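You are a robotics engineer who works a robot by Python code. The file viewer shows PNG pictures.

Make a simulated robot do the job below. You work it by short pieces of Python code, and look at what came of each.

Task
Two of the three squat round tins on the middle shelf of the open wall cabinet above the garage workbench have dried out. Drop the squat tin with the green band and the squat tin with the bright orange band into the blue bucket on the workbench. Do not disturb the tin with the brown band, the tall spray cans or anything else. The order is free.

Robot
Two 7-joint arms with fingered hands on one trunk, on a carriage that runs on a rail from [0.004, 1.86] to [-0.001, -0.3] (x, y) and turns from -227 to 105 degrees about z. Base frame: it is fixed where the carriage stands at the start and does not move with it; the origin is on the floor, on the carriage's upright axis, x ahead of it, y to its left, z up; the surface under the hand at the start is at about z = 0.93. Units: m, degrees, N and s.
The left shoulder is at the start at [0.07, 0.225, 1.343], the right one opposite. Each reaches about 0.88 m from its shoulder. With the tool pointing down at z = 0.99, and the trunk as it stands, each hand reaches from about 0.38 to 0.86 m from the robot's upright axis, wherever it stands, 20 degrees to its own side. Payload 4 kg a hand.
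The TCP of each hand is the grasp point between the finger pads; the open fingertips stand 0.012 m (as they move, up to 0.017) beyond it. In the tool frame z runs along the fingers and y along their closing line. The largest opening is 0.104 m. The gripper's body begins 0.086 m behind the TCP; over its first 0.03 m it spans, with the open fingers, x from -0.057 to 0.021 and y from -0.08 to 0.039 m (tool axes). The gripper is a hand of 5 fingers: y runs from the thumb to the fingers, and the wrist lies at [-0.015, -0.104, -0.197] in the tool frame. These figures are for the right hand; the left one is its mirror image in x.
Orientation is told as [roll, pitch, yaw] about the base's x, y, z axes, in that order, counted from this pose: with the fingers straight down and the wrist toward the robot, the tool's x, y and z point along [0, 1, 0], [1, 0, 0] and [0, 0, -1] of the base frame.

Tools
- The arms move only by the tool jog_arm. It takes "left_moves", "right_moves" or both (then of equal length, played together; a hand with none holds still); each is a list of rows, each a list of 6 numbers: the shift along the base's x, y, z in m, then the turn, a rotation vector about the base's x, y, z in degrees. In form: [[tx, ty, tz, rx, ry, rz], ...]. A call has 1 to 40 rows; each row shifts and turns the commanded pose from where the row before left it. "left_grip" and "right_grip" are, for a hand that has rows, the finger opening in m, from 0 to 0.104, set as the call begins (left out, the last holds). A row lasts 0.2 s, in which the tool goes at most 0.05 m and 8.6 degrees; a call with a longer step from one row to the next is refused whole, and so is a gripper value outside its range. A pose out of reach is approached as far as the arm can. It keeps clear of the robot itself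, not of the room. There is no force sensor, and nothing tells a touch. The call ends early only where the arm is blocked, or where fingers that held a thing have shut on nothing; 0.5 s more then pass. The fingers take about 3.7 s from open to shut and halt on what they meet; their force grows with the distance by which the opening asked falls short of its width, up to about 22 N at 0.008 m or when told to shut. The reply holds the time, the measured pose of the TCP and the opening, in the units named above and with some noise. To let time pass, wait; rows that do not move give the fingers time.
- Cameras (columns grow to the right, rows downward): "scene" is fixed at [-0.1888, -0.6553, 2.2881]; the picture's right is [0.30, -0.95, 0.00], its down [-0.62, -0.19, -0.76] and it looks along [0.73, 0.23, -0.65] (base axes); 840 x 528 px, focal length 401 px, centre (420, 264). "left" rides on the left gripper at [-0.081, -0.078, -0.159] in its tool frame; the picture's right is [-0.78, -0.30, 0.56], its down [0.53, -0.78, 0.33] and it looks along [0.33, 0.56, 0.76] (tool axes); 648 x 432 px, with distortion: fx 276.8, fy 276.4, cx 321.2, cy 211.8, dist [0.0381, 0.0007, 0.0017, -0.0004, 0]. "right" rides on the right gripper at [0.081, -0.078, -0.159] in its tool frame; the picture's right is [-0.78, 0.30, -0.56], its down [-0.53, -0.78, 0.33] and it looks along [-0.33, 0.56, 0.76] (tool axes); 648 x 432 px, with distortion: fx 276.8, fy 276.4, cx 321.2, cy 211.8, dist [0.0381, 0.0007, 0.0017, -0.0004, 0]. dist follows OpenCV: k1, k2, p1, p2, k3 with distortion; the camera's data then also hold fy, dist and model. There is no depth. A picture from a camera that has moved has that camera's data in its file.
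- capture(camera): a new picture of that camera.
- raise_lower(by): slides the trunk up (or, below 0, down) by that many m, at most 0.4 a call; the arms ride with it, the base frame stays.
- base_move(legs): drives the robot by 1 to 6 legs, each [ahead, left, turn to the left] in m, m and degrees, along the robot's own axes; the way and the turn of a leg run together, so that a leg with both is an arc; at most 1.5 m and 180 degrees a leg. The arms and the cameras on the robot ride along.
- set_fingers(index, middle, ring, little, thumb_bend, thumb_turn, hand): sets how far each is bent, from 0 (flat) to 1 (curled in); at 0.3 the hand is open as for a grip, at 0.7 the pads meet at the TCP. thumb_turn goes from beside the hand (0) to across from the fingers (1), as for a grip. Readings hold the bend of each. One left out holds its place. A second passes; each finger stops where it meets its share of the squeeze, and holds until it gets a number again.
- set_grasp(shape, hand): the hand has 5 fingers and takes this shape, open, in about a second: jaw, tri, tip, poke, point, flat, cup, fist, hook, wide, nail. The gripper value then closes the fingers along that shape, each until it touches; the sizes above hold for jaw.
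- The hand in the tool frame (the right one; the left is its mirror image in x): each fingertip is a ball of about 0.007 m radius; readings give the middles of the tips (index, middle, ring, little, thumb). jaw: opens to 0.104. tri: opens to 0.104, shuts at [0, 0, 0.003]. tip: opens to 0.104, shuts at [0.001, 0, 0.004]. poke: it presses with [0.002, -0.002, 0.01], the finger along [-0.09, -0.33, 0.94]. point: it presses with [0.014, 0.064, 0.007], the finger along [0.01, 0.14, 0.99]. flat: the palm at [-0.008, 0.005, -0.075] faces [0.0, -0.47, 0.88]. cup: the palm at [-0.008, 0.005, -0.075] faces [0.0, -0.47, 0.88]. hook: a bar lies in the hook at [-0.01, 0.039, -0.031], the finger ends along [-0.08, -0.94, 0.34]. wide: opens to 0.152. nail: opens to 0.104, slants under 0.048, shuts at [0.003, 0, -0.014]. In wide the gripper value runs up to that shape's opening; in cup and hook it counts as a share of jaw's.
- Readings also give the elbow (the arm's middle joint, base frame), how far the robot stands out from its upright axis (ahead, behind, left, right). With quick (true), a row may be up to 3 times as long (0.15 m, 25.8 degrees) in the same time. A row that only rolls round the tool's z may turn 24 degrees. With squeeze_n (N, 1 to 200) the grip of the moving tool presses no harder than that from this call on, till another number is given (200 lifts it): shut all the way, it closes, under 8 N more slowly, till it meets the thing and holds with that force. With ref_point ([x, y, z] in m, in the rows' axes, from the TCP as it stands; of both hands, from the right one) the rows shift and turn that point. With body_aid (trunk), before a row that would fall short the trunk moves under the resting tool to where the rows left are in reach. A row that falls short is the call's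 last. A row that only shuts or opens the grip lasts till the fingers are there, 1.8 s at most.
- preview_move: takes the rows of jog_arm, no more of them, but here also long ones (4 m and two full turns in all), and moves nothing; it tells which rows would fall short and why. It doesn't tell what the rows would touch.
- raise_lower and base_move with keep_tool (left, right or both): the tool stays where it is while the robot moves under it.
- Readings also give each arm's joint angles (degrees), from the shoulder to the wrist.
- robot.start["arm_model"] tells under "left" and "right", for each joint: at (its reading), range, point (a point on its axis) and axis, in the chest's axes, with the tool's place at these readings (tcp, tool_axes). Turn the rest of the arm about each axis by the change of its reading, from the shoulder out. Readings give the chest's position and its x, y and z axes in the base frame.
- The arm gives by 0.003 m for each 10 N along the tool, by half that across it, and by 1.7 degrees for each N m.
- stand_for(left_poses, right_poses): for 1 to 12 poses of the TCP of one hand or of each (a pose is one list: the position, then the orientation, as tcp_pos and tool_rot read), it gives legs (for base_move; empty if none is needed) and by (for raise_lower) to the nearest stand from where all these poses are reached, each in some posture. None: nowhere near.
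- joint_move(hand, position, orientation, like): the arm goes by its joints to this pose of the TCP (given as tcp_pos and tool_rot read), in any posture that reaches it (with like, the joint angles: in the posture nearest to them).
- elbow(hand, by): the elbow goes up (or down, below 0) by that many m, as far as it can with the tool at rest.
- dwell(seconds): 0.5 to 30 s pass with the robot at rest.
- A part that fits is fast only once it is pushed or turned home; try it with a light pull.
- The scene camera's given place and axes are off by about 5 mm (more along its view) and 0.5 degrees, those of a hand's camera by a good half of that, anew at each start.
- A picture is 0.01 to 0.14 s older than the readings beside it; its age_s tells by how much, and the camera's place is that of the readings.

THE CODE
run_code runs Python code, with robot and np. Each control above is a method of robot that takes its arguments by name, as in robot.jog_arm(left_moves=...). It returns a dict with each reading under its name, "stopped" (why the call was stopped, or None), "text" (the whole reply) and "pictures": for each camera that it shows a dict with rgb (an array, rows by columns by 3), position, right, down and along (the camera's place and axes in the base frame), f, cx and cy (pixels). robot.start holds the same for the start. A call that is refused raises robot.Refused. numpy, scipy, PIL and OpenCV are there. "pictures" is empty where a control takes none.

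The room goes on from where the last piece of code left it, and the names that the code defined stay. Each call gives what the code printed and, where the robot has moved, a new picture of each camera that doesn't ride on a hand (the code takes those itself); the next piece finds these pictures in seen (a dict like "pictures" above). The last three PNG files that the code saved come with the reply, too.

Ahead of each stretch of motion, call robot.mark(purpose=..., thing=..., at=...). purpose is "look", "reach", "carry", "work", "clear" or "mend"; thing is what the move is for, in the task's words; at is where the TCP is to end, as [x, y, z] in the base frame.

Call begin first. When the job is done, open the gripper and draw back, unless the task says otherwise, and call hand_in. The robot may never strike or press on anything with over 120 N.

Request:
begin()

```text
The code runs in /workdir/runs/start0.
time: 0.0
left_tcp_pos: [0.5208, -0.0133, 0.981]
left_tool_rot: [0.0, -0.1, -0.1]
left_finger_gap: 0.1037
left_shape: jaw
left_bend: [0.3, 0.3, 0.3, 0.3, 0.3, 0.97]
left_fingertips: [[-0.006, 0.058, 0.0034], [0.0111, 0.0591, 0.0038], [0.0279, 0.0594, 0.0004], [0.0432, 0.0574, -0.0189], [-0.0005, -0.0583, 0.0014]]
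left_joint angles: [35.5, 10.4, -56.5, 102.7, 4.4, -93.2, 57.2]
left_elbow: [0.2747, 0.2711, 1.0739]
right_tcp_pos: [0.2985, -0.3385, 0.9799]
right_tool_rot: [0.0, 0.0, 0.0]
right_finger_gap: 0.1039
right_shape: jaw
right_bend: [0.3, 0.3, 0.3, 0.3, 0.3, 0.97]
right_fingertips: [[0.0064, 0.0581, 0.0033], [-0.0114, 0.0596, 0.0046], [-0.0284, 0.059, -0.0001], [-0.0435, 0.0572, -0.0192], [0.0, -0.0593, 0.0019]]
right_joint angles: [-41.8, 26.5, 25.7, 143.8, 32.7, -68.9, 8.0]
right_elbow: [-0.1169, -0.3843, 1.106]
trunk travel left (down, up): [-0.838, 0.102]
robot x, y, heading: [-0.0014, 0.0021, 0.1]
stands out: [0.596, 0.228, 2.08, 0.521]
chest position: [0.0005, 0.0007, 1.3426]
chest axes: [[1.0, 0.0, 0.0], [0.0, 1.0, 0.0], [0.0, 0.0, 1.0]]
at 0 s; pictures: scene
```

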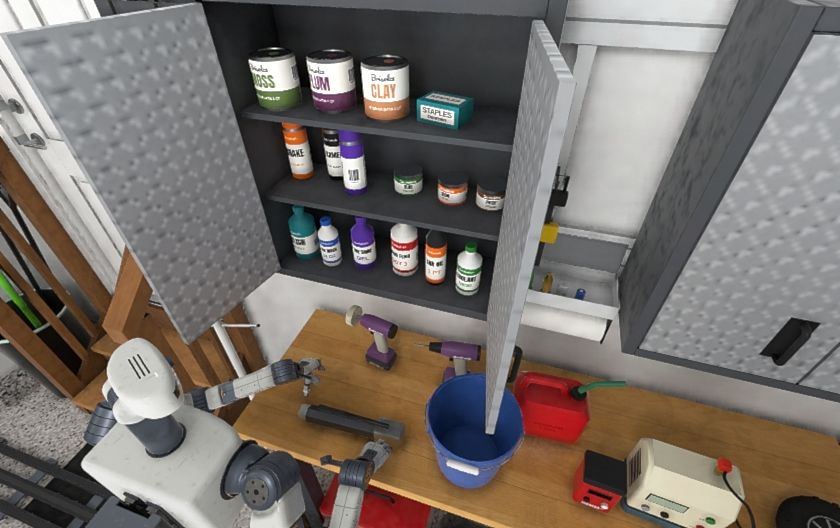

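```python
from PIL import Image
import cv2, json
s=robot.start
for k,v in s.items():
    if k not in('pictures','text'): print(k,v)
P=s['pictures']['scene']
print({k:v for k,v in P.items() if k!='rgb'})
im=Image.fromarray(P['rgb']); im.resize((1680,1056),Image.LANCZOS).save('sc.png')
L=robot.capture(camera='left'); R=robot.capture(camera='right')
for n,x in (('left',L),('right',R)):
    p=x['pictures'][n]; print({k:v for k,v in p.items() if k!='rgb'})
    Image.fromarray(p['rgb']).resize((1296,864),Image.LANCZOS).save(n+'.png')
```

```text
stopped None
time 0.0
left_tcp_pos [0.5208, -0.0133, 0.981]
left_tool_rot [0.0, -0.1, -0.1]
left_finger_gap 0.1037
left_shape jaw
left_bend [0.3, 0.3, 0.3, 0.3, 0.3, 0.97]
left_fingertips [[-0.006, 0.058, 0.0034], [0.0111, 0.0591, 0.0038], [0.0279, 0.0594, 0.0004], [0.0432, 0.0574, -0.0189], [-0.0005, -0.0583, 0.0014]]
left_joint angles [35.5, 10.4, -56.5, 102.7, 4.4, -93.2, 57.2]
left_elbow [0.2747, 0.2711, 1.0739]
right_tcp_pos [0.2985, -0.3385, 0.9799]
right_tool_rot [0.0, 0.0, 0.0]
right_finger_gap 0.1039
right_shape jaw
right_bend [0.3, 0.3, 0.3, 0.3, 0.3, 0.97]
right_fingertips [[0.0064, 0.0581, 0.0033], [-0.0114, 0.0596, 0.0046], [-0.0284, 0.059, -0.0001], [-0.0435, 0.0572, -0.0192], [0.0, -0.0593, 0.0019]]
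right_joint angles [-41.8, 26.5, 25.7, 143.8, 32.7, -68.9, 8.0]
right_elbow [-0.1169, -0.3843, 1.106]
trunk travel left (down, up) [-0.838, 0.102]
robot x, y, heading [-0.0014, 0.0021, 0.1]
stands out [0.596, 0.228, 2.08, 0.521]
chest position [0.0005, 0.0007, 1.3426]
chest axes [[1.0, 0.0, 0.0], [0.0, 1.0, 0.0], [0.0, 0.0, 1.0]]
arm_model {'left': {'at': [35.47, 10.37, -56.46, 102.71, 4.37, -93.16, 57.23], 'range': [[-66.0, 170.0], [-23.0, 147.0], [-147.0, 147.0], [2.0, 144.0], [-164.0, 164.0], [-115.0, 115.0], [-172.0, 172.0]], 'point': [[0.07, 0.155, 0.0], [0.07, 0.225, 0.0], [0.1282, 0.2434, -0.0817], [0.2748, 0.2698, -0.2684], [0.3291, 0.1838, -0.2453], [0.4157, 0.0011, -0.1648], [0.4489, 0.0011, -0.2087]], 'axis': [[0.0, -1.0, 0.0], [0.8144, 0.0, 0.5803], [-0.5709, -0.18, 0.8011], [-0.6211, -0.5435, -0.5647], [-0.3982, 0.8394, -0.3698], [-0.6707, -0.5415, -0.5069], [-0.6029, -0.0001, 0.7978]], 'slides': [False, False, False, False, False, False, False], 'tcp': [0.5205, -0.0139, -0.3619], 'tool_axes': [[-0.0003, 1.0, -0.0001], [1.0, 0.0003, 0.0013], [0.0013, -0.0001, -1.0]]}, 'right': {'at': [-41.79, 26.46, 25.66, 143.81, 32.66, -68.95, 8.04], 'range': [[-66.0, 170.0], [-23.0, 147.0], [-147.0, 147.0], [2.0, 144.0], [-164.0, 164.0], [-115.0, 115.0], [-172.0, 172.0]], 'point': [[0.07, -0.155, 0.0], [0.07, -0.225, 0.0], [0.0091, -0.2705, -0.0681], [-0.1168, -0.3843, -0.2361], [-0.0132, -0.3824, -0.2238], [0.1944, -0.354, -0.1652], [0.2275, -0.3539, -0.2092]], 'axis': [[0.0, -1.0, 0.0], [-0.7457, 0.0, 0.6663], [-0.5965, -0.4456, -0.6675], [-0.0553, -0.8069, 0.5881], [0.9542, 0.1307, 0.2691], [0.1121, -0.9902, 0.0835], [0.6017, 0.0008, -0.7988]], 'slides': [False, False, False, False, False, False, False], 'tcp': [0.2988, -0.3388, -0.3625], 'tool_axes': [[-0.0004, 1.0, 0.0006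], [1.0, 0.0004, -0.0002], [-0.0002, 0.0006, -1.0]]}}
{'position': array([-0.1888, -0.6553,  2.2881]), 'right': array([ 0.2995, -0.9541,  0.    ]), 'down': array([-0.6179, -0.194 , -0.7619]), 'along': array([ 0.7269,  0.2282, -0.6477]), 'f': 400.8, 'cx': 420.0, 'cy': 264.0, 'age_s': 0.021}
{'position': array([ 0.4418, -0.0941,  1.1387]), 'right': array([-0.2945, -0.7773, -0.556 ]), 'down': array([-0.7766,  0.5337, -0.3346]), 'along': array([ 0.5569,  0.3333, -0.7609]), 'f': 276.8, 'cx': 321.2, 'cy': 211.8, 'fy': 276.4, 'dist': array([ 0.0381,  0.0007,  0.0017, -0.0004,  0.    ]), 'model': 'radial', 'age_s': 0.041}
{'position': array([ 0.2201, -0.2564,  1.14  ]), 'right': array([ 0.2964, -0.7752,  0.5578]), 'down': array([-0.7766, -0.5356, -0.3318]), 'along': array([ 0.5559, -0.3349, -0.7608]), 'f': 276.8, 'cx': 321.2, 'cy': 211.8, 'fy': 276.4, 'dist': array([ 0.0381,  0.0007,  0.0017, -0.0004,  0.    ]), 'model': 'radial', 'age_s': 0.024}
at 0 s; pictures: sc.png, left.png, right.png
```

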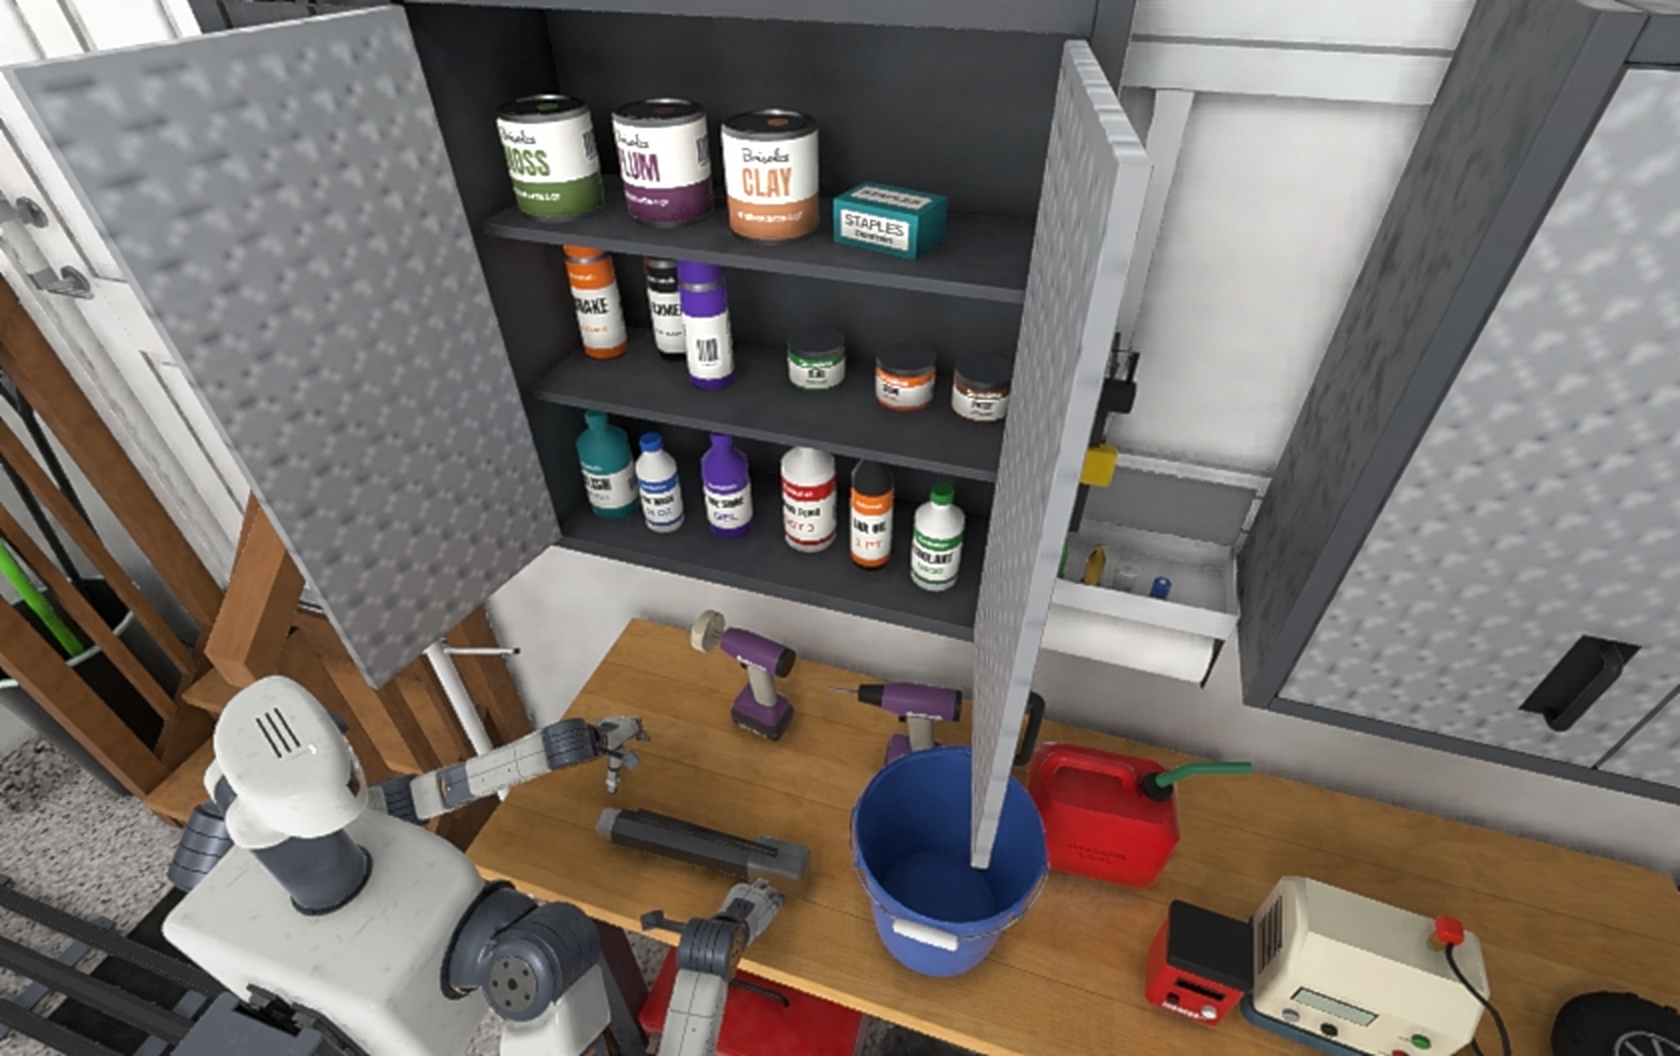

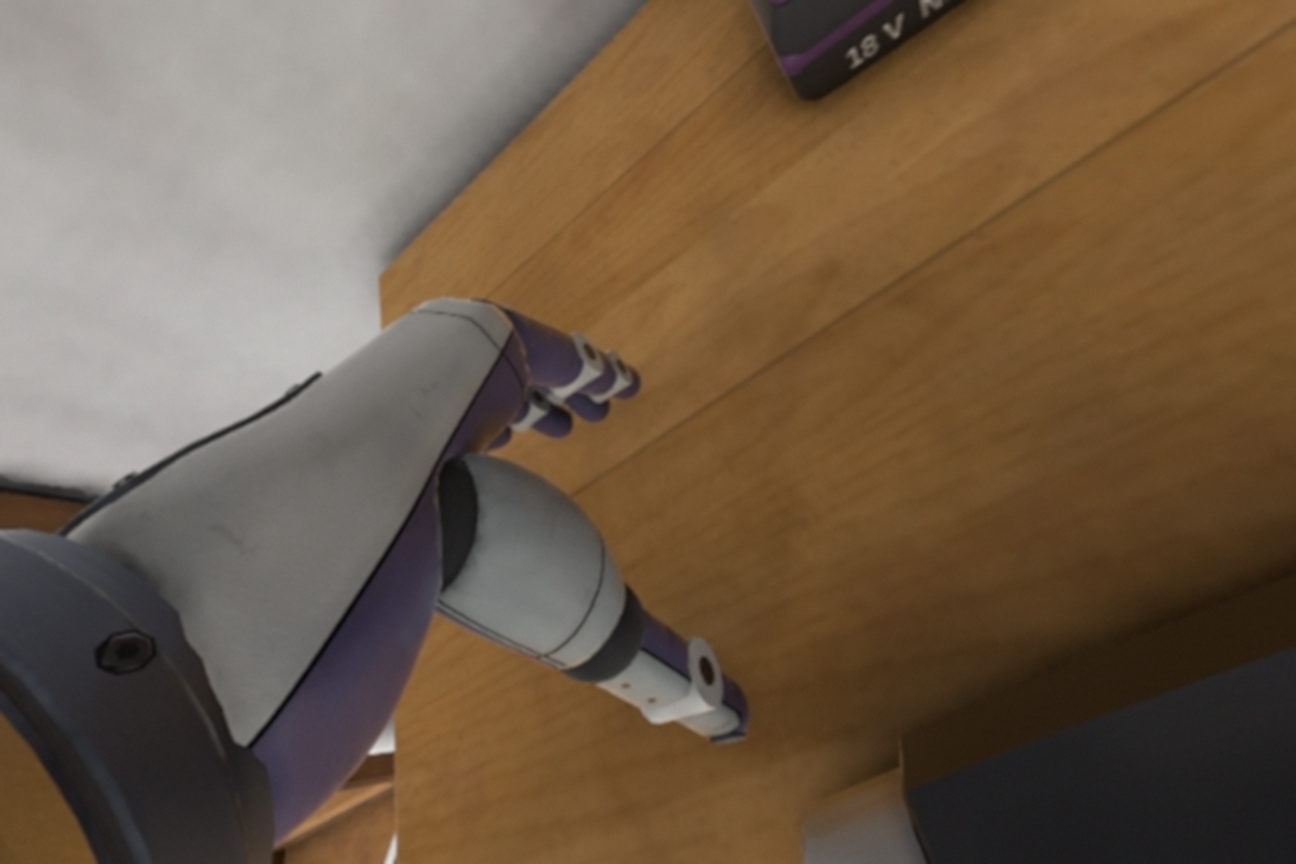

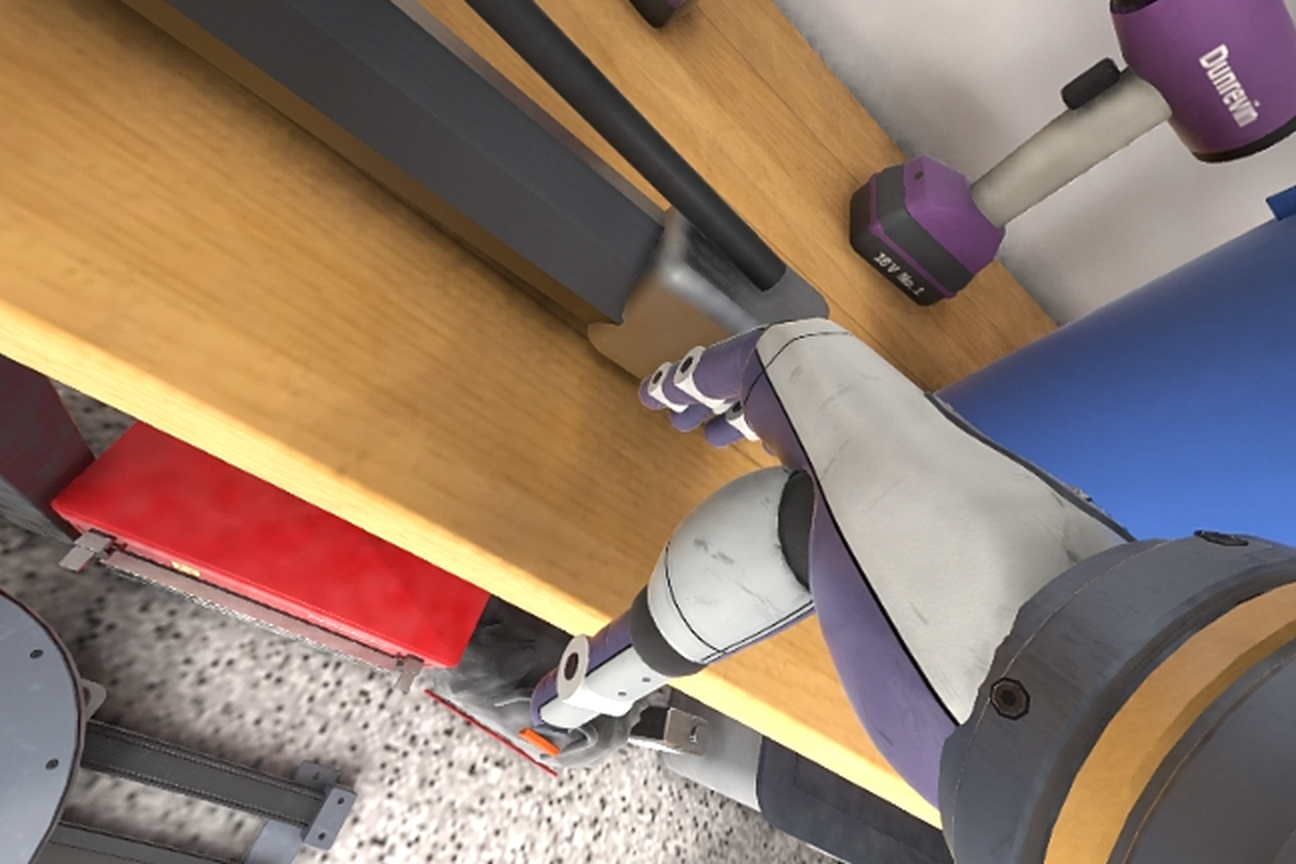

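```python
def ray(P,u,v):
    if 'dist' in P:
        K=np.array([[P['f'],0,P['cx']],[0,P['fy'],P['cy']],[0,0,1]])
        x,y=cv2.undistortPoints(np.array([[[u,v]]],float),K,np.array(P['dist'],float))[0,0]
    else: x=(u-P['cx'])/P['f']; y=(v-P['cy'])/P['f']
    d=P['along']+x*P['right']+y*P['down']; return np.array(P['position']),d/np.linalg.norm(d)
def hit(P,u,v,ax,val):
    o,d=ray(P,u,v); return o+d*(val-o[ax])/d[ax]
def proj(P,X):
    X=np.atleast_2d(X)-P['position']; c=np.stack([X@P['right'],X@P['down'],X@P['along']],1)
    if 'dist' in P:
        K=np.array([[P['f'],0,P['cx']],[0,P['fy'],P['cy']],[0,0,1]])
        return cv2.projectPoints(c.reshape(-1,1,3),np.zeros(3),np.zeros(3),K,np.array(P['dist'],float))[0].reshape(-1,2)
    return np.stack([P['cx']+P['f']*c[:,0]/c[:,2],P['cy']+P['f']*c[:,1]/c[:,2]],1)
from PIL import ImageDraw
def crop(P,box,sc,name,gam=1.0,pts=None,lines=None,grid=10):
    a=(255*(P['rgb']/255.)**gam).astype(np.uint8)
    im=Image.fromarray(a).crop(box).resize(((box[2]-box[0])*sc,(box[3]-box[1])*sc),Image.BICUBIC)
    d=ImageDraw.Draw(im)
    if grid:
        for u in range((box[0]//grid+1)*grid,box[2],grid):
            x=(u-box[0]+.5)*sc; d.line([x,0,x,6],fill='yellow'); d.text((x-8,8),str(u),fill='yellow')
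        for v in range((box[1]//grid+1)*grid,box[3],grid):
            y=(v-box[1]+.5)*sc; d.line([0,y,6,y],fill='yellow'); d.text((8,y-5),str(v),fill='yellow')
    T=lambda p:((p[0]-box[0]+.5)*sc,(p[1]-box[1]+.5)*sc)
    if pts is not None:
        for p in pts:
            x,y=T(p); d.ellipse([x-2,y-2,x+2,y+2],outline='red')
    if lines is not None:
        for l in lines: d.line([T(p) for p in l],fill='cyan')
    im.save(name)
S=P
crop(S,(370,130,530,250),8,'a.png',0.6)
crop(S,(190,0,400,330),4,'b.png',0.5,grid=20)
crop(S,(400,270,600,500),5,'c.png',0.8,grid=20)
for uv in [(317,309),(400,328),(600,374),(832,438),(234,429),(500,517)]: print(uv,hit(S,*uv,2,.93))
```

```text
(317, 309) [0.88649939 0.18116263 0.93      ]
(400, 328) [ 0.89379593 -0.22311521  0.93      ]
(600, 374) [ 0.90779155 -1.05716678  0.93      ]
(832, 438) [ 0.87512139 -1.81674683  0.93      ]
(234, 429) [0.28238271 0.17974994 0.93      ]
(500, 517) [ 0.28847812 -0.75721912  0.93      ]
at 0 s; pictures: a.png, b.png, c.png
```

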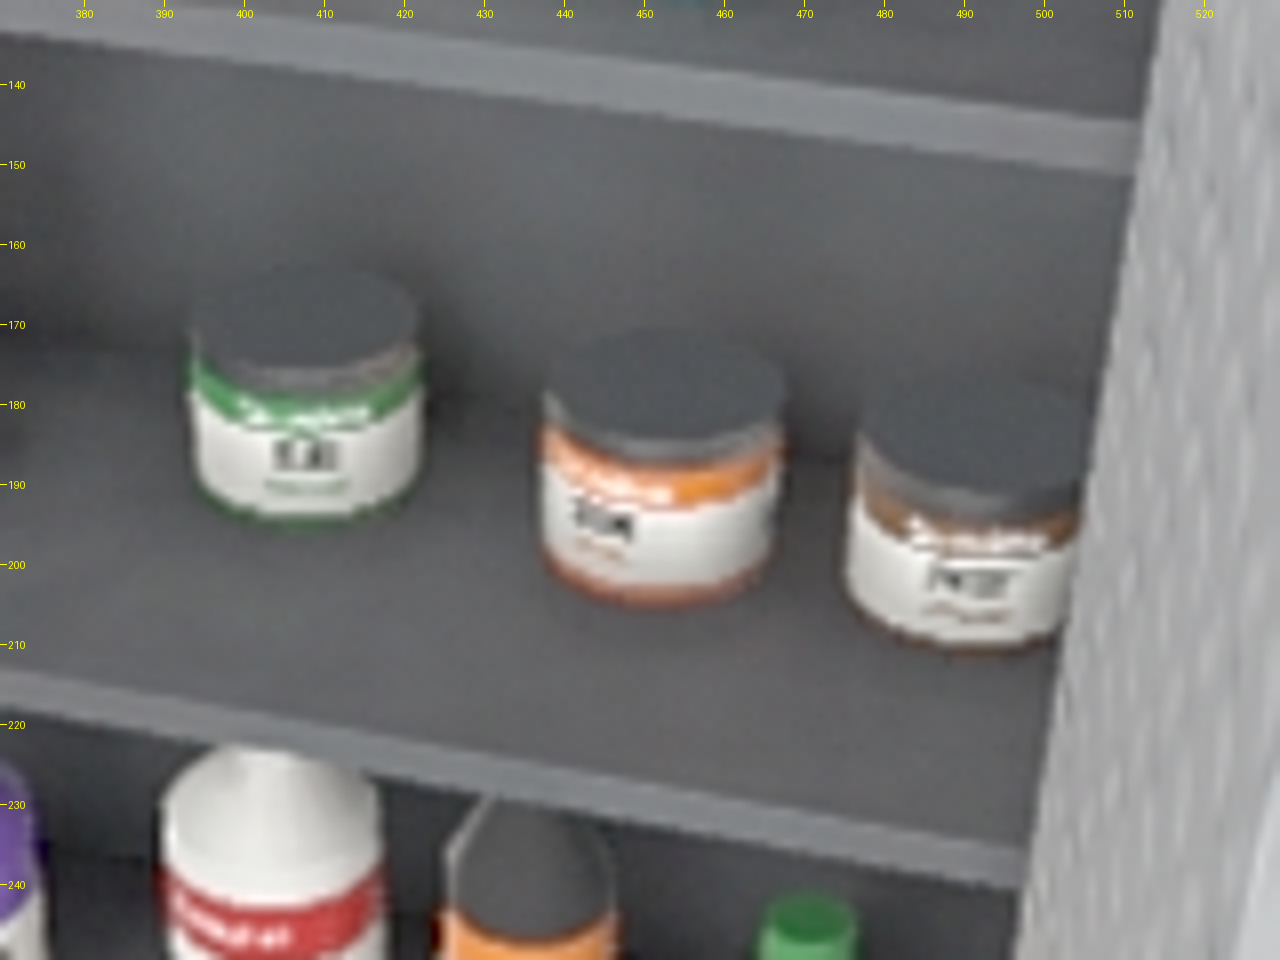

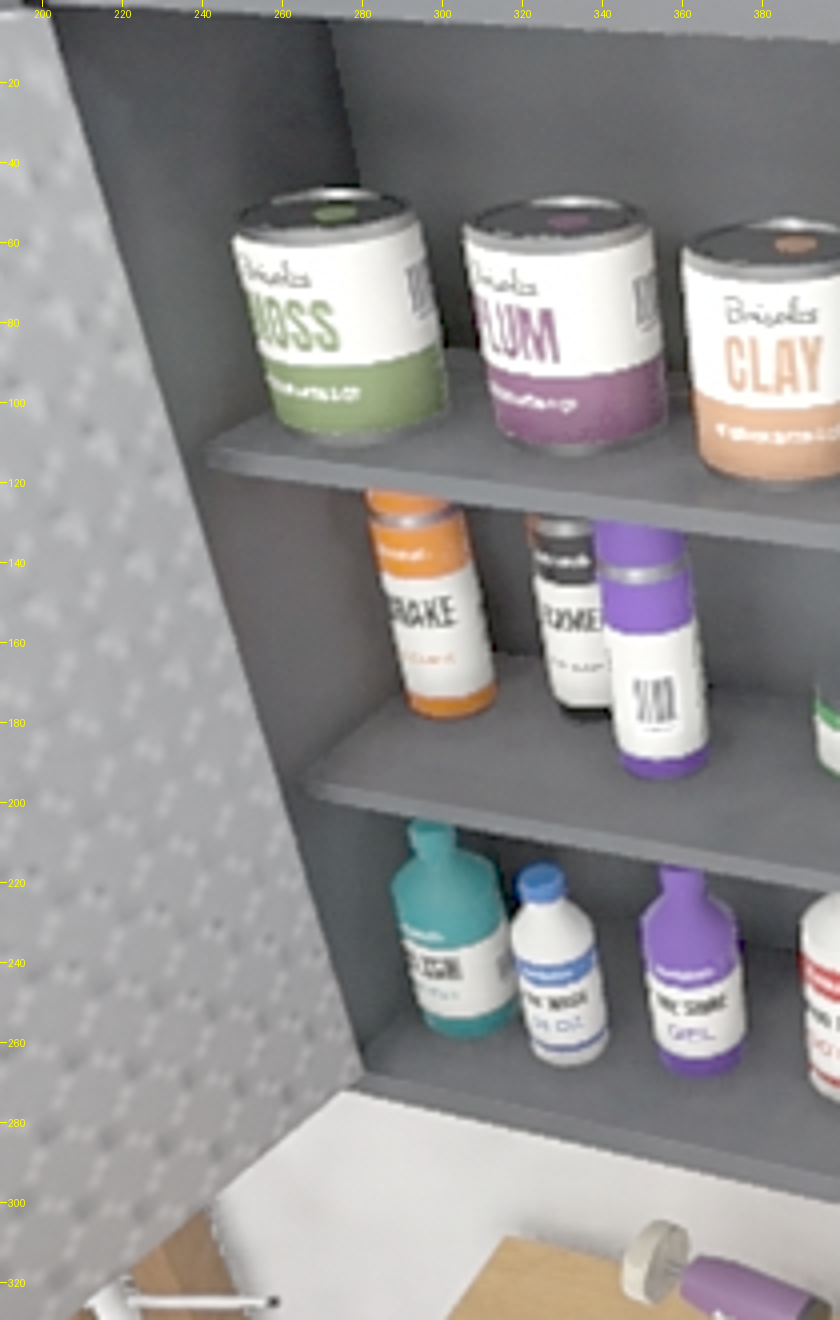

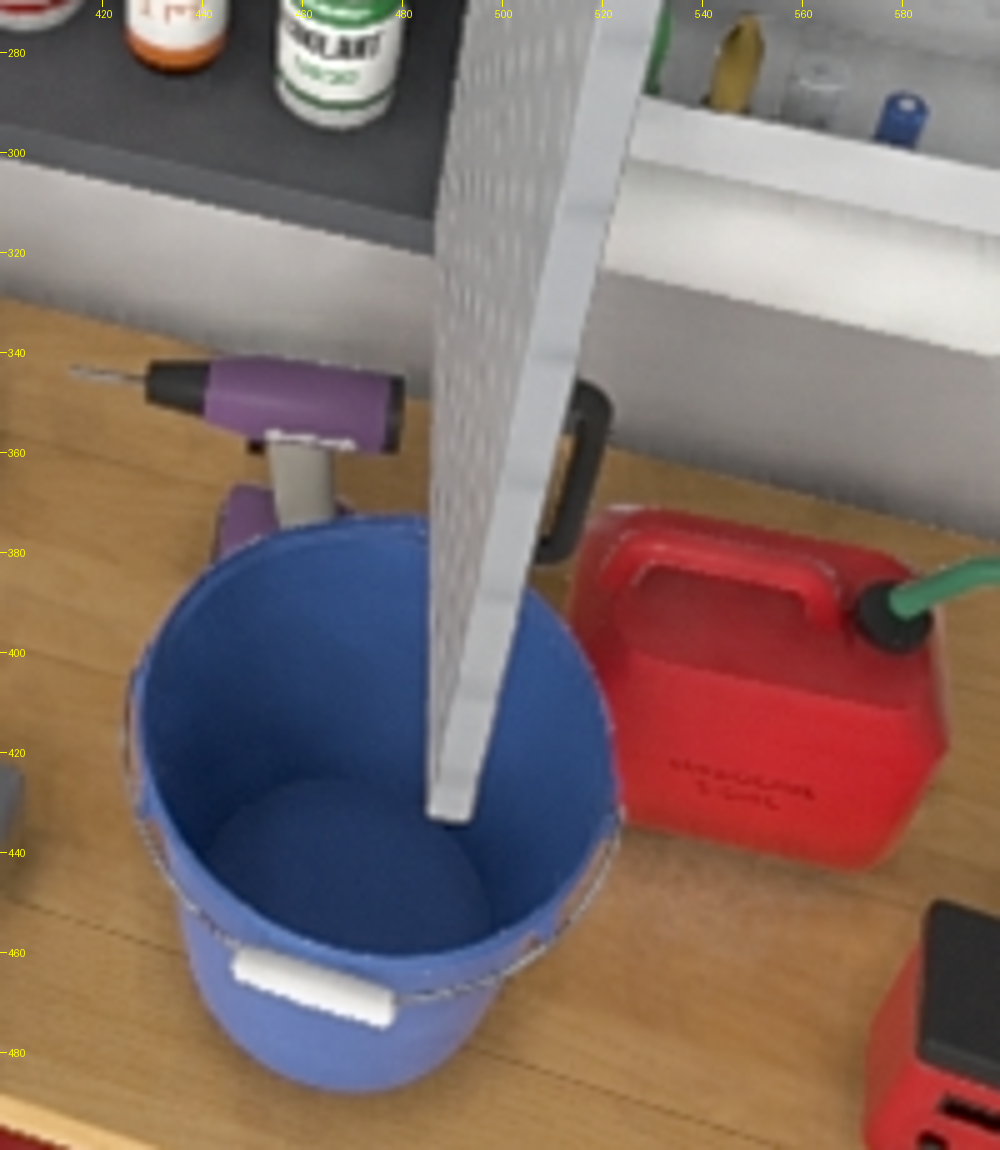

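```python
np.set_printoptions(precision=4,suppress=True)
for xb in (0.86,0.88,0.90):
    print('xb',xb)
    a=hit(S,272,8,0,xb); b=hit(S,279,45,0,xb); yl=(a[1]+b[1])/2; print(a,b)
    for n,uv in dict(fl_top=(202,5),fl_bot=(280,267),top_sh=(241,110),top_sh_u=(242,116),mid_sh=(266,194),mid_u=(267,198.5)).items():
        print(' ',n,hit(S,*uv,1,yl))
    zs=hit(S,266,194,1,yl)[2]; xf=hit(S,266,194,1,yl)[0]
    print('  back edge of mid',hit(S,378,172,2,zs),hit(S,318,163,2,zs), 'front',hit(S,370,213.5,2,zs),hit(S,497,235.5,2,zs))
    print('  tins front bottom',hit(S,407.5,195.3,2,zs),hit(S,451,205.3,2,zs),hit(S,490,211.5,2,zs),'purple',hit(S,356,193.5,2,zs))
    zb=hit(S,276,272,0,xf-0.02)[2]
    print('  zb',zb,'door',hit(S,486,320,2,zb),hit(S,485,433,2,zb),hit(S,493,434,2,zb),'left door',hit(S,188,344,2,zb),hit(S,276,272,2,zb))
    d=hit(S,485,433,2,zb); print('  door top', hit(S,559,80,0,d[0]),hit(S,574,80,0,d[0]),hit(S,533,20,0,xf-.03))
rim=[(427,410),(432,396),(445,381),(460,374.5),(480,372.5),(506,388),(518,406),(523,425),(519,441),(507,453),(490,460),(475,461),(455,456),(440,444),(430,428)]
def fitc(Q):
    A=np.c_[2*Q[:,:2],np.ones(len(Q))]; s_=np.linalg.lstsq(A,(Q[:,:2]**2).sum(1),rcond=None)[0]; r=np.sqrt(s_[2]+s_[0]**2+s_[1]**2); return s_[:2],r,np.std(np.linalg.norm(Q[:,:2]-s_[:2],axis=1))
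for z in (1.1,1.15,1.2,1.25): print(z,fitc(np.array([hit(S,*p,2,z) for p in rim])))
print('bottom',fitc(np.array([hit(S,*p,2,.935) for p in [(440,470),(448,480),(460,486),(472,487.5),(485,484),(494,475),(497,452),(490,438),(478,428),(463,425),(450,428),(442,436)]])))
```

```text
xb 0.86
[0.86   0.0755 2.121 ] [0.86   0.0772 2.0351]
  fl_top [0.6189 0.0763 2.1578]
  fl_bot [0.6181 0.0763 1.4345]
  top_sh [0.6449 0.0763 1.9318]
  top_sh_u [0.6424 0.0763 1.9177]
  mid_sh [0.6488 0.0763 1.6892]
  mid_u [0.6477 0.0763 1.6748]
  back edge of mid [ 0.8718 -0.1832  1.6892] [0.871  0.028  1.6892] front [ 0.6442 -0.2518  1.6892] [ 0.6471 -0.5961  1.6892]
  tins front bottom [ 0.7649 -0.318   1.6892] [ 0.7502 -0.4511  1.6892] [ 0.7514 -0.5602  1.6892] purple [ 0.7296 -0.1718  1.6892]
  zb 1.3951506465230152 door [ 0.6281 -0.6032  1.3952] [ 0.2857 -0.663   1.3952] [ 0.2889 -0.6809  1.3952] left door [0.2915 0.1729 1.3952] [0.6288 0.1086 1.3952]
  door top [ 0.2857 -0.6611  2.1612] [ 0.2857 -0.6761  2.1625] [ 0.6188 -0.6027  2.1631]
xb 0.88
[0.88   0.0894 2.1178] [0.88   0.0911 2.0303]
  fl_top [0.6343 0.0903 2.1553]
  fl_bot [0.6335 0.0903 1.4182]
  top_sh [0.6608 0.0903 1.925 ]
  top_sh_u [0.6583 0.0903 1.9106]
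  mid_sh [0.6648 0.0903 1.6778]
  mid_u [0.6636 0.0903 1.6631]
  back edge of mid [ 0.8921 -0.1742  1.6778] [0.8912 0.041  1.6778] front [ 0.6601 -0.2441  1.6778] [ 0.663  -0.5949  1.6778]
  tins front bottom [ 0.7831 -0.3116  1.6778] [ 0.7681 -0.4472  1.6778] [ 0.7693 -0.5584  1.6778] purple [ 0.7472 -0.1626  1.6778]
  zb 1.3777060847295712 door [ 0.644  -0.6022  1.3777] [ 0.295  -0.6631  1.3777] [ 0.2982 -0.6814  1.3777] left door [0.3009 0.189  1.3777] [0.6448 0.1235 1.3777]
  door top [ 0.295  -0.6612  2.1588] [ 0.295  -0.6765  2.1601] [ 0.6348 -0.6017  2.1606]
xb 0.9
[0.9    0.1034 2.1146] [0.9    0.1051 2.0254]
  fl_top [0.6497 0.1042 2.1529]
  fl_bot [0.6489 0.1042 1.4019]
  top_sh [0.6767 0.1042 1.9182]
  top_sh_u [0.6741 0.1042 1.9035]
  mid_sh [0.6807 0.1042 1.6664]
  mid_u [0.6796 0.1042 1.6514]
  back edge of mid [ 0.9123 -0.1652  1.6664] [0.9114 0.054  1.6664] front [ 0.676  -0.2364  1.6664] [ 0.679  -0.5938  1.6664]
  tins front bottom [ 0.8013 -0.3052  1.6664] [ 0.786  -0.4433  1.6664] [ 0.7873 -0.5566  1.6664] purple [ 0.7647 -0.1534  1.6664]
  zb 1.3602615229361268 door [ 0.66   -0.6012  1.3603] [ 0.3043 -0.6633  1.3603] [ 0.3076 -0.6819  1.3603] left door [0.3103 0.2052 1.3603] [0.6607 0.1385 1.3603]
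  door top [ 0.3043 -0.6613  2.1563] [ 0.3043 -0.6769  2.1576] [ 0.6507 -0.6006  2.1581]
1.1 (array([ 0.4962, -0.6221]), np.float64(0.14989008508834661), np.float64(0.002660653229458567))
1.15 (array([ 0.4673, -0.6235]), np.float64(0.1435821107979528), np.float64(0.002548682299845798))
1.2 (array([ 0.4385, -0.6249]), np.float64(0.1372741365075583), np.float64(0.0024367113702330086))
1.25 (array([ 0.4097, -0.6263]), np.float64(0.1309661622171655), np.float64(0.0023247404406202578))
bottom (array([ 0.4382, -0.6221]), np.float64(0.10370353227791526), np.float64(0.0010300517832927808))
at 0 s; pictures: none, as the robot has not moved
```

```python
from scipy.spatial.transform import Rotation as Rot, Slerp
from scipy.optimize import least_squares
AM=s['arm_model']; R0=np.array([[0,1,0],[1,0,0],[0,0,-1.]]).T
def rpy2R(r): return Rot.from_euler('xyz',r,degrees=True).as_matrix()@R0
def R2rpy(R): return Rot.from_matrix(R@R0.T).as_euler('xyz',degrees=True)
Rz=lambda a:Rot.from_euler('z',a,degrees=True).as_matrix()
Ry=lambda a:Rot.from_euler('y',a,degrees=True).as_matrix()
Rx=lambda a:Rot.from_euler('x',a,degrees=True).as_matrix()
Rside=np.array([[0,0,-1.],[0,1,0],[1,0,0]]).T
def side(yaw,pitch,roll=0): return Rz(yaw)@Ry(pitch)@Rx(roll)@Rside
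def fk(q,ch,hand='left'):
    m=AM[hand]; R=np.eye(3); t=np.zeros(3); pts=[]
    for i in range(7):
        p=np.array(m['point'][i]); a=np.array(m['axis'][i]); a=a/np.linalg.norm(a)
        pts.append(R@p+t)
        Ri=Rot.from_rotvec(a*np.radians(q[i]-m['at'][i])).as_matrix()
        t=t+R@(p-Ri@p); R=R@Ri
    c,C=ch
    return c+C@(R@np.array(m['tcp'])+t), C@R@np.array(m['tool_axes']).T, np.array(pts)@C.T+c
def ik(p,R,ch,q0,w=0.02):
    rg=np.array(AM['left']['range'])
    def f(q):
        P_,R_,_=fk(q,ch); return np.r_[(P_-p)*100,Rot.from_matrix(R_@R.T).as_rotvec()*20,w*np.radians(q-q0)]
    r=least_squares(f,np.clip(q0,rg[:,0]+.1,rg[:,1]-.1),bounds=(rg[:,0],rg[:,1])); return r.x,np.abs(r.fun[:6]).max()
def tri(*obs):
    A=np.zeros((3,3)); b=np.zeros(3); rs=[ray(*o) for o in obs]
    for o,d in rs: M=np.eye(3)-np.outer(d,d); A+=M; b+=M@o
    X=np.linalg.solve(A,b); return X,[round(float(np.linalg.norm(np.cross(X-o,d))),4) for o,d in rs]
PL0=L['pictures']['left']; PR0=R['pictures']['right']
print('bench corner',tri((S,317,309),(PL0,190,137.5)))
print('grey tool rod end',tri((S,387,425),(PR0,386,137)))
print('drill back',tri((S,479,358),(PR0,625,76)))
for y,h in ((-.28,-35),(-.25,-35),(-.29,-25)):
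    ch=(np.array([0,y,1.44]),Rz(h)); q=np.array(AM['left']['at'],float); print(y,h)
    for n,p,Rr in [('pre',[.6,-.29,1.75],side(-30,15,5)),('green',[.828,-.297,1.73],side(-30,15,5)),('orange',[.813,-.44,1.73],side(-40,15,5)),('drop',[.43,-.61,1.12],Rz(-62)@R0)]:
        q,e=ik(np.array(p),Rr,ch,q); pts=fk(q,ch)[2]; print(' ',n,q.round(0),round(e,3),'elbow',pts[3],'wrist',pts[5])
poses=[list(p)+list(R2rpy(Rr)) for p,Rr in [([.828,-.297,1.73],side(-30,15,5)),([.813,-.44,1.73],side(-40,15,5)),([.43,-.61,1.12],Rz(-62)@R0)]]
print(robot.stand_for(left_poses=[[float(x) for x in p] for p in poses])['text'])
crop(S,(60,300,440,528),4,'a.png',0.8,grid=20)
```

```text
bench corner (array([0.879 , 0.1753, 0.9394]), [0.0001, 0.0001])
grey tool rod end (array([ 0.4215, -0.3472,  1.0083]), [0.0013, 0.0013])
drill back (array([ 0.6873, -0.596 ,  1.132 ]), [0.0003, 0.0003])
-0.28 -35
  pre [  92.   -1.   -1.  109.  -48. -115.   62.] 0.0 elbow [ 0.462  -0.3332  1.4728] wrist [ 0.3782 -0.2807  1.7778]
  green [ 90.   8.  10.  75. -36. -81.  77.] 0.0 elbow [ 0.4905 -0.288   1.4588] wrist [ 0.6062 -0.2877  1.7578]
  orange [ 92.  -1.   7.  65. -36. -76.  84.] 0.0 elbow [ 0.4612 -0.3343  1.4728] wrist [ 0.5962 -0.3923  1.7578]
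  drop [ 38.  11. -47. 102.  21. -85.  26.] 0.0 elbow [ 0.3914 -0.2202  1.1815] wrist [ 0.3942 -0.5107  1.3172]
-0.25 -35
  pre [  91.   -2.   -5.  107.  -48. -115.   67.] 0.0 elbow [ 0.4582 -0.3091  1.4686] wrist [ 0.3782 -0.2807  1.7778]
  green [ 90.   7.   6.  72. -36. -81.  82.] 0.0 elbow [ 0.4881 -0.2624  1.4608] wrist [ 0.6062 -0.2877  1.7578]
  orange [ 94.  -2.   3.  60. -36. -75.  90.] 0.0 elbow [ 0.4579 -0.3073  1.4813] wrist [ 0.5962 -0.3923  1.7578]
  drop [ 41.   8. -49.  96.  21. -83.  27.] 0.0 elbow [ 0.394  -0.2151  1.1931] wrist [ 0.3942 -0.5107  1.3172]
-0.29 -25
  pre [  91.   -5.   -6.  105.  -39. -115.   72.] 0.0 elbow [ 0.4528 -0.2851  1.466 ] wrist [ 0.3782 -0.2807  1.7778]
  green [ 92.   3.   2.  66. -31. -79.  86.] 0.0 elbow [ 0.4724 -0.2444  1.4697] wrist [ 0.6062 -0.2877  1.7578]
  orange [ 96.  -7.  -0.  53. -30. -72.  93.] 0.0 elbow [ 0.4443 -0.293   1.4935] wrist [ 0.5962 -0.3923  1.7578]
  drop [ 46.   5. -58.  95.  26. -80.  28.] 0.0 elbow [ 0.3912 -0.2088  1.2094] wrist [ 0.3942 -0.5107  1.3172]
legs: [[-0.0005, -0.2272, 0.0], [0.0, 0.0, -60.0]]
by: 0.1
at 0 s; pictures: scene, a.png
```

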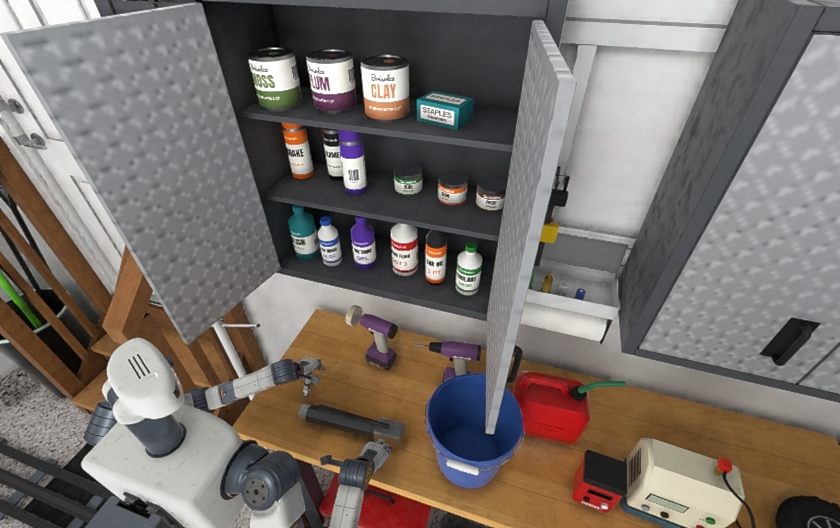

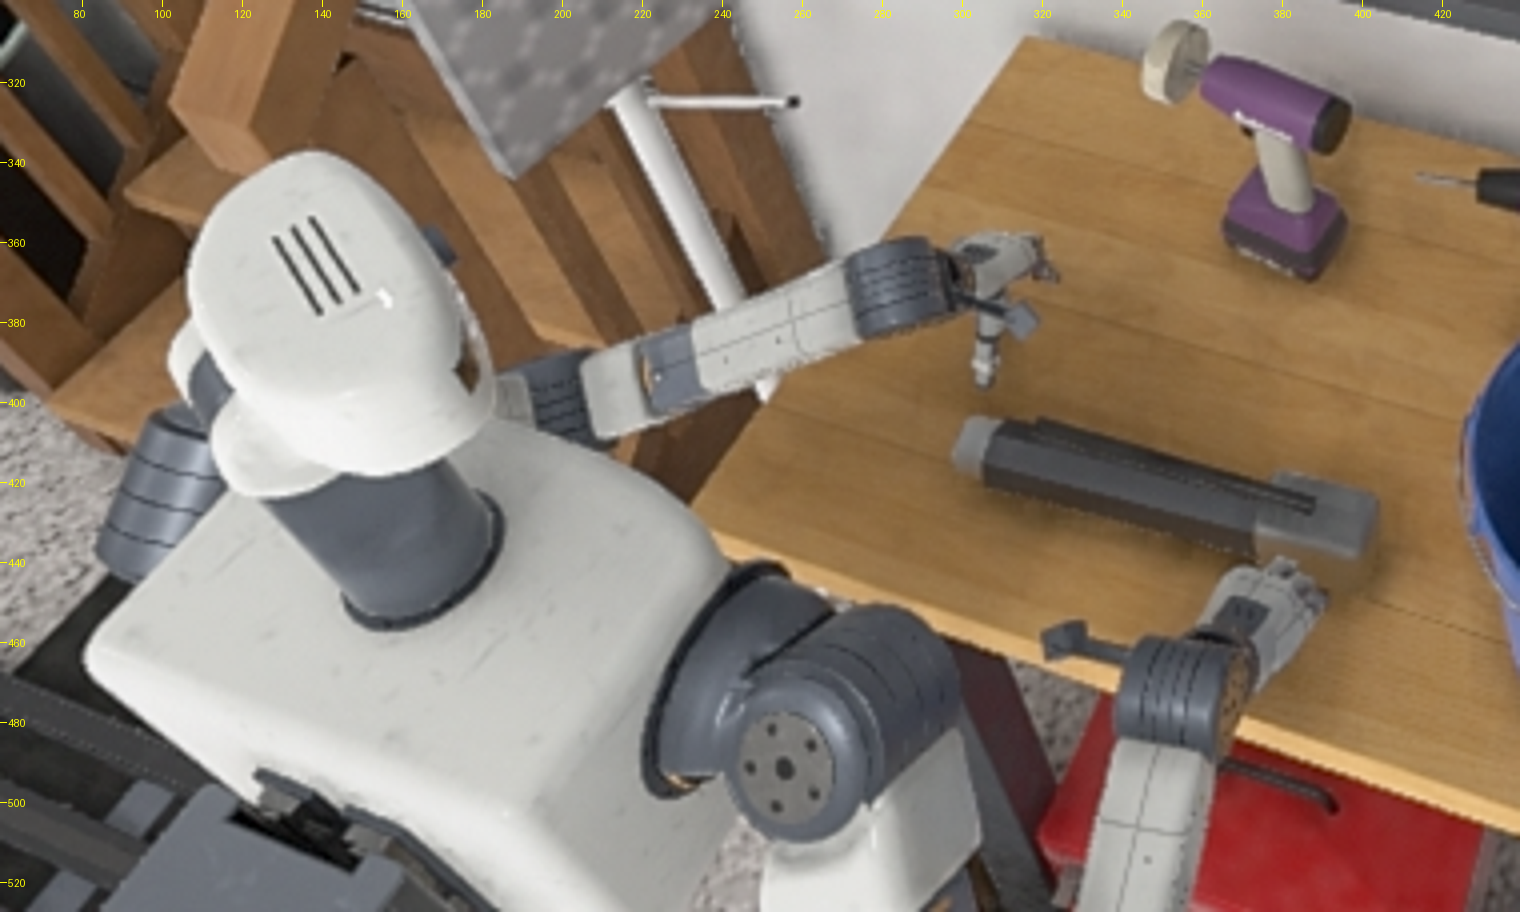

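```python
keyp=[([.835,-.295,1.73],side(-30,15,5)),([.82,-.44,1.73],side(-35,15,5)),([.82,-.44,1.76],side(-35,12,5)),([.43,-.61,1.12],Rz(-62)@R0),([.58,-.33,1.77],side(-35,0,5))]
def fl(a): return [float(x) for x in a]
for y,h in ((-.22,-35),(-.25,-35),(-.22,-40),(-.25,-40),(-.2,-45),(-.25,-45),(-.29,-40)):
    ps=[]
    for p,Rr in keyp:
        pp=Rz(-h)@(np.array(p)-[0,y,0]); ps.append(fl(np.r_[pp,R2rpy(Rz(-h)@Rr)]))
    r=robot.stand_for(left_poses=ps); print(y,h,r['text'].replace('\n',' '))
def rows_from(poses,p0,R0_):
    rows=[]
    for p,Rr in poses:
        rows.append(fl(np.r_[p-p0,Rot.from_matrix(Rr@R0_.T).as_rotvec(degrees=True)])); p0,R0_=p,Rr
    return rows
y,h=-.22,-40
way=[([.48,-.28,1.08],Rz(-22)@R0),([.5,-.40,1.40],side(-60,30,-20)),([.52,-.38,1.65],side(-50,0,0)),([.58,-.33,1.77],side(-35,0,5)),keyp[0]]
W=[(Rz(-h)@(np.array(p)-[0,y,0.1]),Rz(-h)@Rr) for p,Rr in way]
r=robot.preview_move(left_moves=rows_from(W,np.array(s['left_tcp_pos']),rpy2R(s['left_tool_rot'])))
print({k:v for k,v in r.items() if k!='pictures'})
```

```text
-0.22 -35 legs: [[0.0, 0.0, -30.0]] by: 0.1
-0.25 -35 legs: [[0.0, 0.0, -30.0]] by: 0.1
-0.22 -40 legs: [[0.0, 0.0, -30.0]] by: 0.1
-0.25 -40 legs: [[0.0, 0.0, -30.0]] by: 0.1
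-0.2 -45 legs: [[0.0, 0.0, -30.0]] by: 0.1
-0.25 -45 legs: [[0.0, 0.0, -15.0]] by: 0.1
-0.29 -40 legs: [[0.0, 0.0, -15.0]] by: 0.1
{'stopped': None, 'text': 'left hand would fall short: row 2, 3, 4 (row 2: joint 4 at its end (1 is at the shoulder); short by 0.228 m and 61.0 degrees; another posture of the arm reaches the last pose; with body_aid the robot looks for a place from which the rows are in reach)\nleft fingertips at the last pose, as now bent (base frame): [[0.683, 0.536, 1.64], [0.68, 0.538, 1.623], [0.671, 0.539, 1.608], [0.649, 0.533, 1.598], [0.698, 0.421, 1.625]]', 'left hand would fall short': 'row 2, 3, 4 (row 2: joint 4 at its end (1 is at the shoulder); short by 0.228 m and 61.0 degrees; another posture of the arm reaches the last pose; with body_aid the robot looks for a place from which the rows are in reach)', 'left fingertips at the last pose, as now bent (base frame)': [[0.683, 0.536, 1.64], [0.68, 0.538, 1.623], [0.671, 0.539, 1.608], [0.649, 0.533, 1.598], [0.698, 0.421, 1.625]]}
at 0 s; pictures: scene
```

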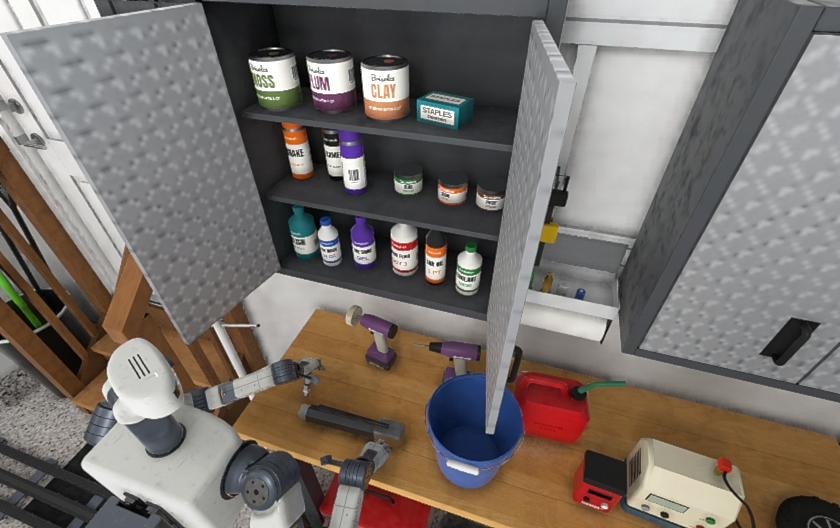

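```python
for y,h in ((-.22,-40),(-.2,-50),(-.2,-60),(-.15,-60),(-.1,-70)):
    out=[]
    for p,Rr in keyp:
        pp=Rz(-h)@(np.array(p)-[0,y,0]); r=robot.stand_for(left_poses=[fl(np.r_[pp,R2rpy(Rz(-h)@Rr)])]); out.append(r['text'].replace('\n',' '))
    print(y,h,out)
    ch=(np.array([0,y,1.44]),Rz(h)); q=np.array([90,10,0,80,-36,-80,77.])
    for p,Rr in keyp:
        q_,e=ik(np.array(p),Rr,ch,q); pts=fk(q_,ch)[2]; print('    ',q_.round(0),round(e,3),'elbow',pts[3],'d',np.linalg.norm(pts[5]-pts[1]).round(3))
```

```text
-0.22 -40 ['legs: [[0.0, 0.0, -15.0]] by: 0.1', 'legs: [[0.0, 0.0, -30.0]] by: 0.1', 'legs: [[0.0, 0.0, -30.0]] by: 0.1', 'legs: [] by: 0.0', 'legs: [] by: 0.0']
     [ 90.  12.   5.  72. -37. -82.  83.] 0.0 elbow [ 0.4979 -0.2532  1.4604] d 0.557
     [ 95.   2.  -1.  55. -41. -77.  97.] 0.0 elbow [ 0.4637 -0.3001  1.4897] d 0.603
     [ 99.   2.  -1.  51. -41. -74.  99.] 0.0 elbow [ 0.461  -0.2973  1.5112] d 0.613
     [ 40.   7. -44.  94.  18. -84.  26.] 0.0 elbow [ 0.3896 -0.2175  1.1875] d 0.478
     [  86.   -4.   -7.  112.  -48. -104.   77.] 0.0 elbow [ 0.4419 -0.3306  1.4375] d 0.404
-0.2 -50 ['legs: [] by: 0.1', 'legs: [[0.0002, 0.0728, 0.0], [0.0, 0.0, -15.0]] by: 0.1', 'legs: [[0.0, 0.0, -30.0]] by: 0.1', 'legs: [] by: 0.0', 'legs: [] by: 0.0']
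     [ 89.  20.   9.  78. -38. -84.  78.] 0.0 elbow [ 0.5126 -0.2782  1.4535] d 0.537
     [ 92.  11.   1.  64. -42. -80.  92.] 0.0 elbow [ 0.4794 -0.3238  1.4738] d 0.582
     [ 96.  11.   1.  60. -43. -77.  94.] 0.0 elbow [ 0.4778 -0.3217  1.4943] d 0.592
     [ 36.  15. -38. 100.  17. -86.  29.] 0.0 elbow [ 0.4093 -0.2205  1.1817] d 0.456
     [  87.    3.   -4.  115.  -52. -105.   72.] 0.0 elbow [ 0.4467 -0.3608  1.4432] d 0.388
-0.2 -60 ['legs: [] by: 0.1', 'legs: [[0.0002, 0.0728, 0.0]] by: 0.1', 'legs: [[0.0, 0.0, -15.0]] by: 0.1', 'legs: [] by: 0.0', 'legs: [] by: 0.0']
     [ 88.  29.  14.  84. -39. -85.  71.] 0.0 elbow [ 0.5248 -0.3181  1.4513] d 0.517
     [ 90.  20.   6.  73. -43. -82.  84.] 0.0 elbow [ 0.4926 -0.3639  1.4594] d 0.554
     [ 93.  20.   5.  70. -43. -80.  86.] 0.0 elbow [ 0.4917 -0.3624  1.4792] d 0.565
     [ 29.  26. -30. 109.  19. -88.  33.] 0.0 elbow [ 0.4335 -0.2246  1.178 ] d 0.417
     [  90.   11.   -0.  120.  -54. -105.   63.] 0.0 elbow [ 0.4508 -0.4067  1.4573] d 0.366
-0.15 -60 ['legs: [] by: 0.1', 'legs: [[0.0002, 0.0728, 0.0], [0.0, 0.0, -15.0]] by: 0.1', 'legs: [[0.0002, 0.0728, 0.0], [0.0, 0.0, -15.0]] by: 0.1', 'legs: [] by: 0.0', 'legs: [] by: 0.0']
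     [ 89.  26.  11.  80. -42. -84.  77.] 0.0 elbow [ 0.5146 -0.2845  1.4527] d 0.532
     [ 92.  18.   3.  64. -46. -80.  91.] 0.0 elbow [ 0.4815 -0.3253  1.4725] d 0.58
     [ 96.  18.   1.  61. -46. -78.  93.] 0.0 elbow [ 0.48   -0.3231  1.4929] d 0.59
     [ 34.  18. -30.  99.  15. -86.  29.] 0.0 elbow [ 0.4122 -0.2214  1.1801] d 0.461
     [  87.    7.   -3.  115.  -57. -102.   70.] 0.0 elbow [ 0.436  -0.3692  1.4421] d 0.389
-0.1 -70 ['legs: [] by: 0.1', 'legs: [[0.0002, 0.0728, 0.0], [0.0, 0.0, -15.0]] by: 0.1', 'legs: [[0.0002, 0.0728, 0.0], [0.0, 0.0, -15.0]] by: 0.1', 'legs: [] by: 0.0', 'legs: [] by: 0.0']
     [ 89.  33.  13.  80. -45. -83.  76.] 0.0 elbow [ 0.5101 -0.2896  1.4543] d 0.532
     [ 93.  25.   4.  64. -48. -79.  91.] 0.0 elbow [ 0.4781 -0.3253  1.474 ] d 0.581
     [ 96.  25.   2.  60. -49. -77.  93.] 0.0 elbow [ 0.4767 -0.3229  1.4943] d 0.591
     [ 32.  21. -21.  97.  14. -87.  29.] 0.0 elbow [ 0.4089 -0.2218  1.1789] d 0.467
     [ 87.  13.  -1. 114. -60. -99.  69.] 0.0 elbow [ 0.42   -0.375   1.4399] d 0.392
at 0 s; pictures: scene
```

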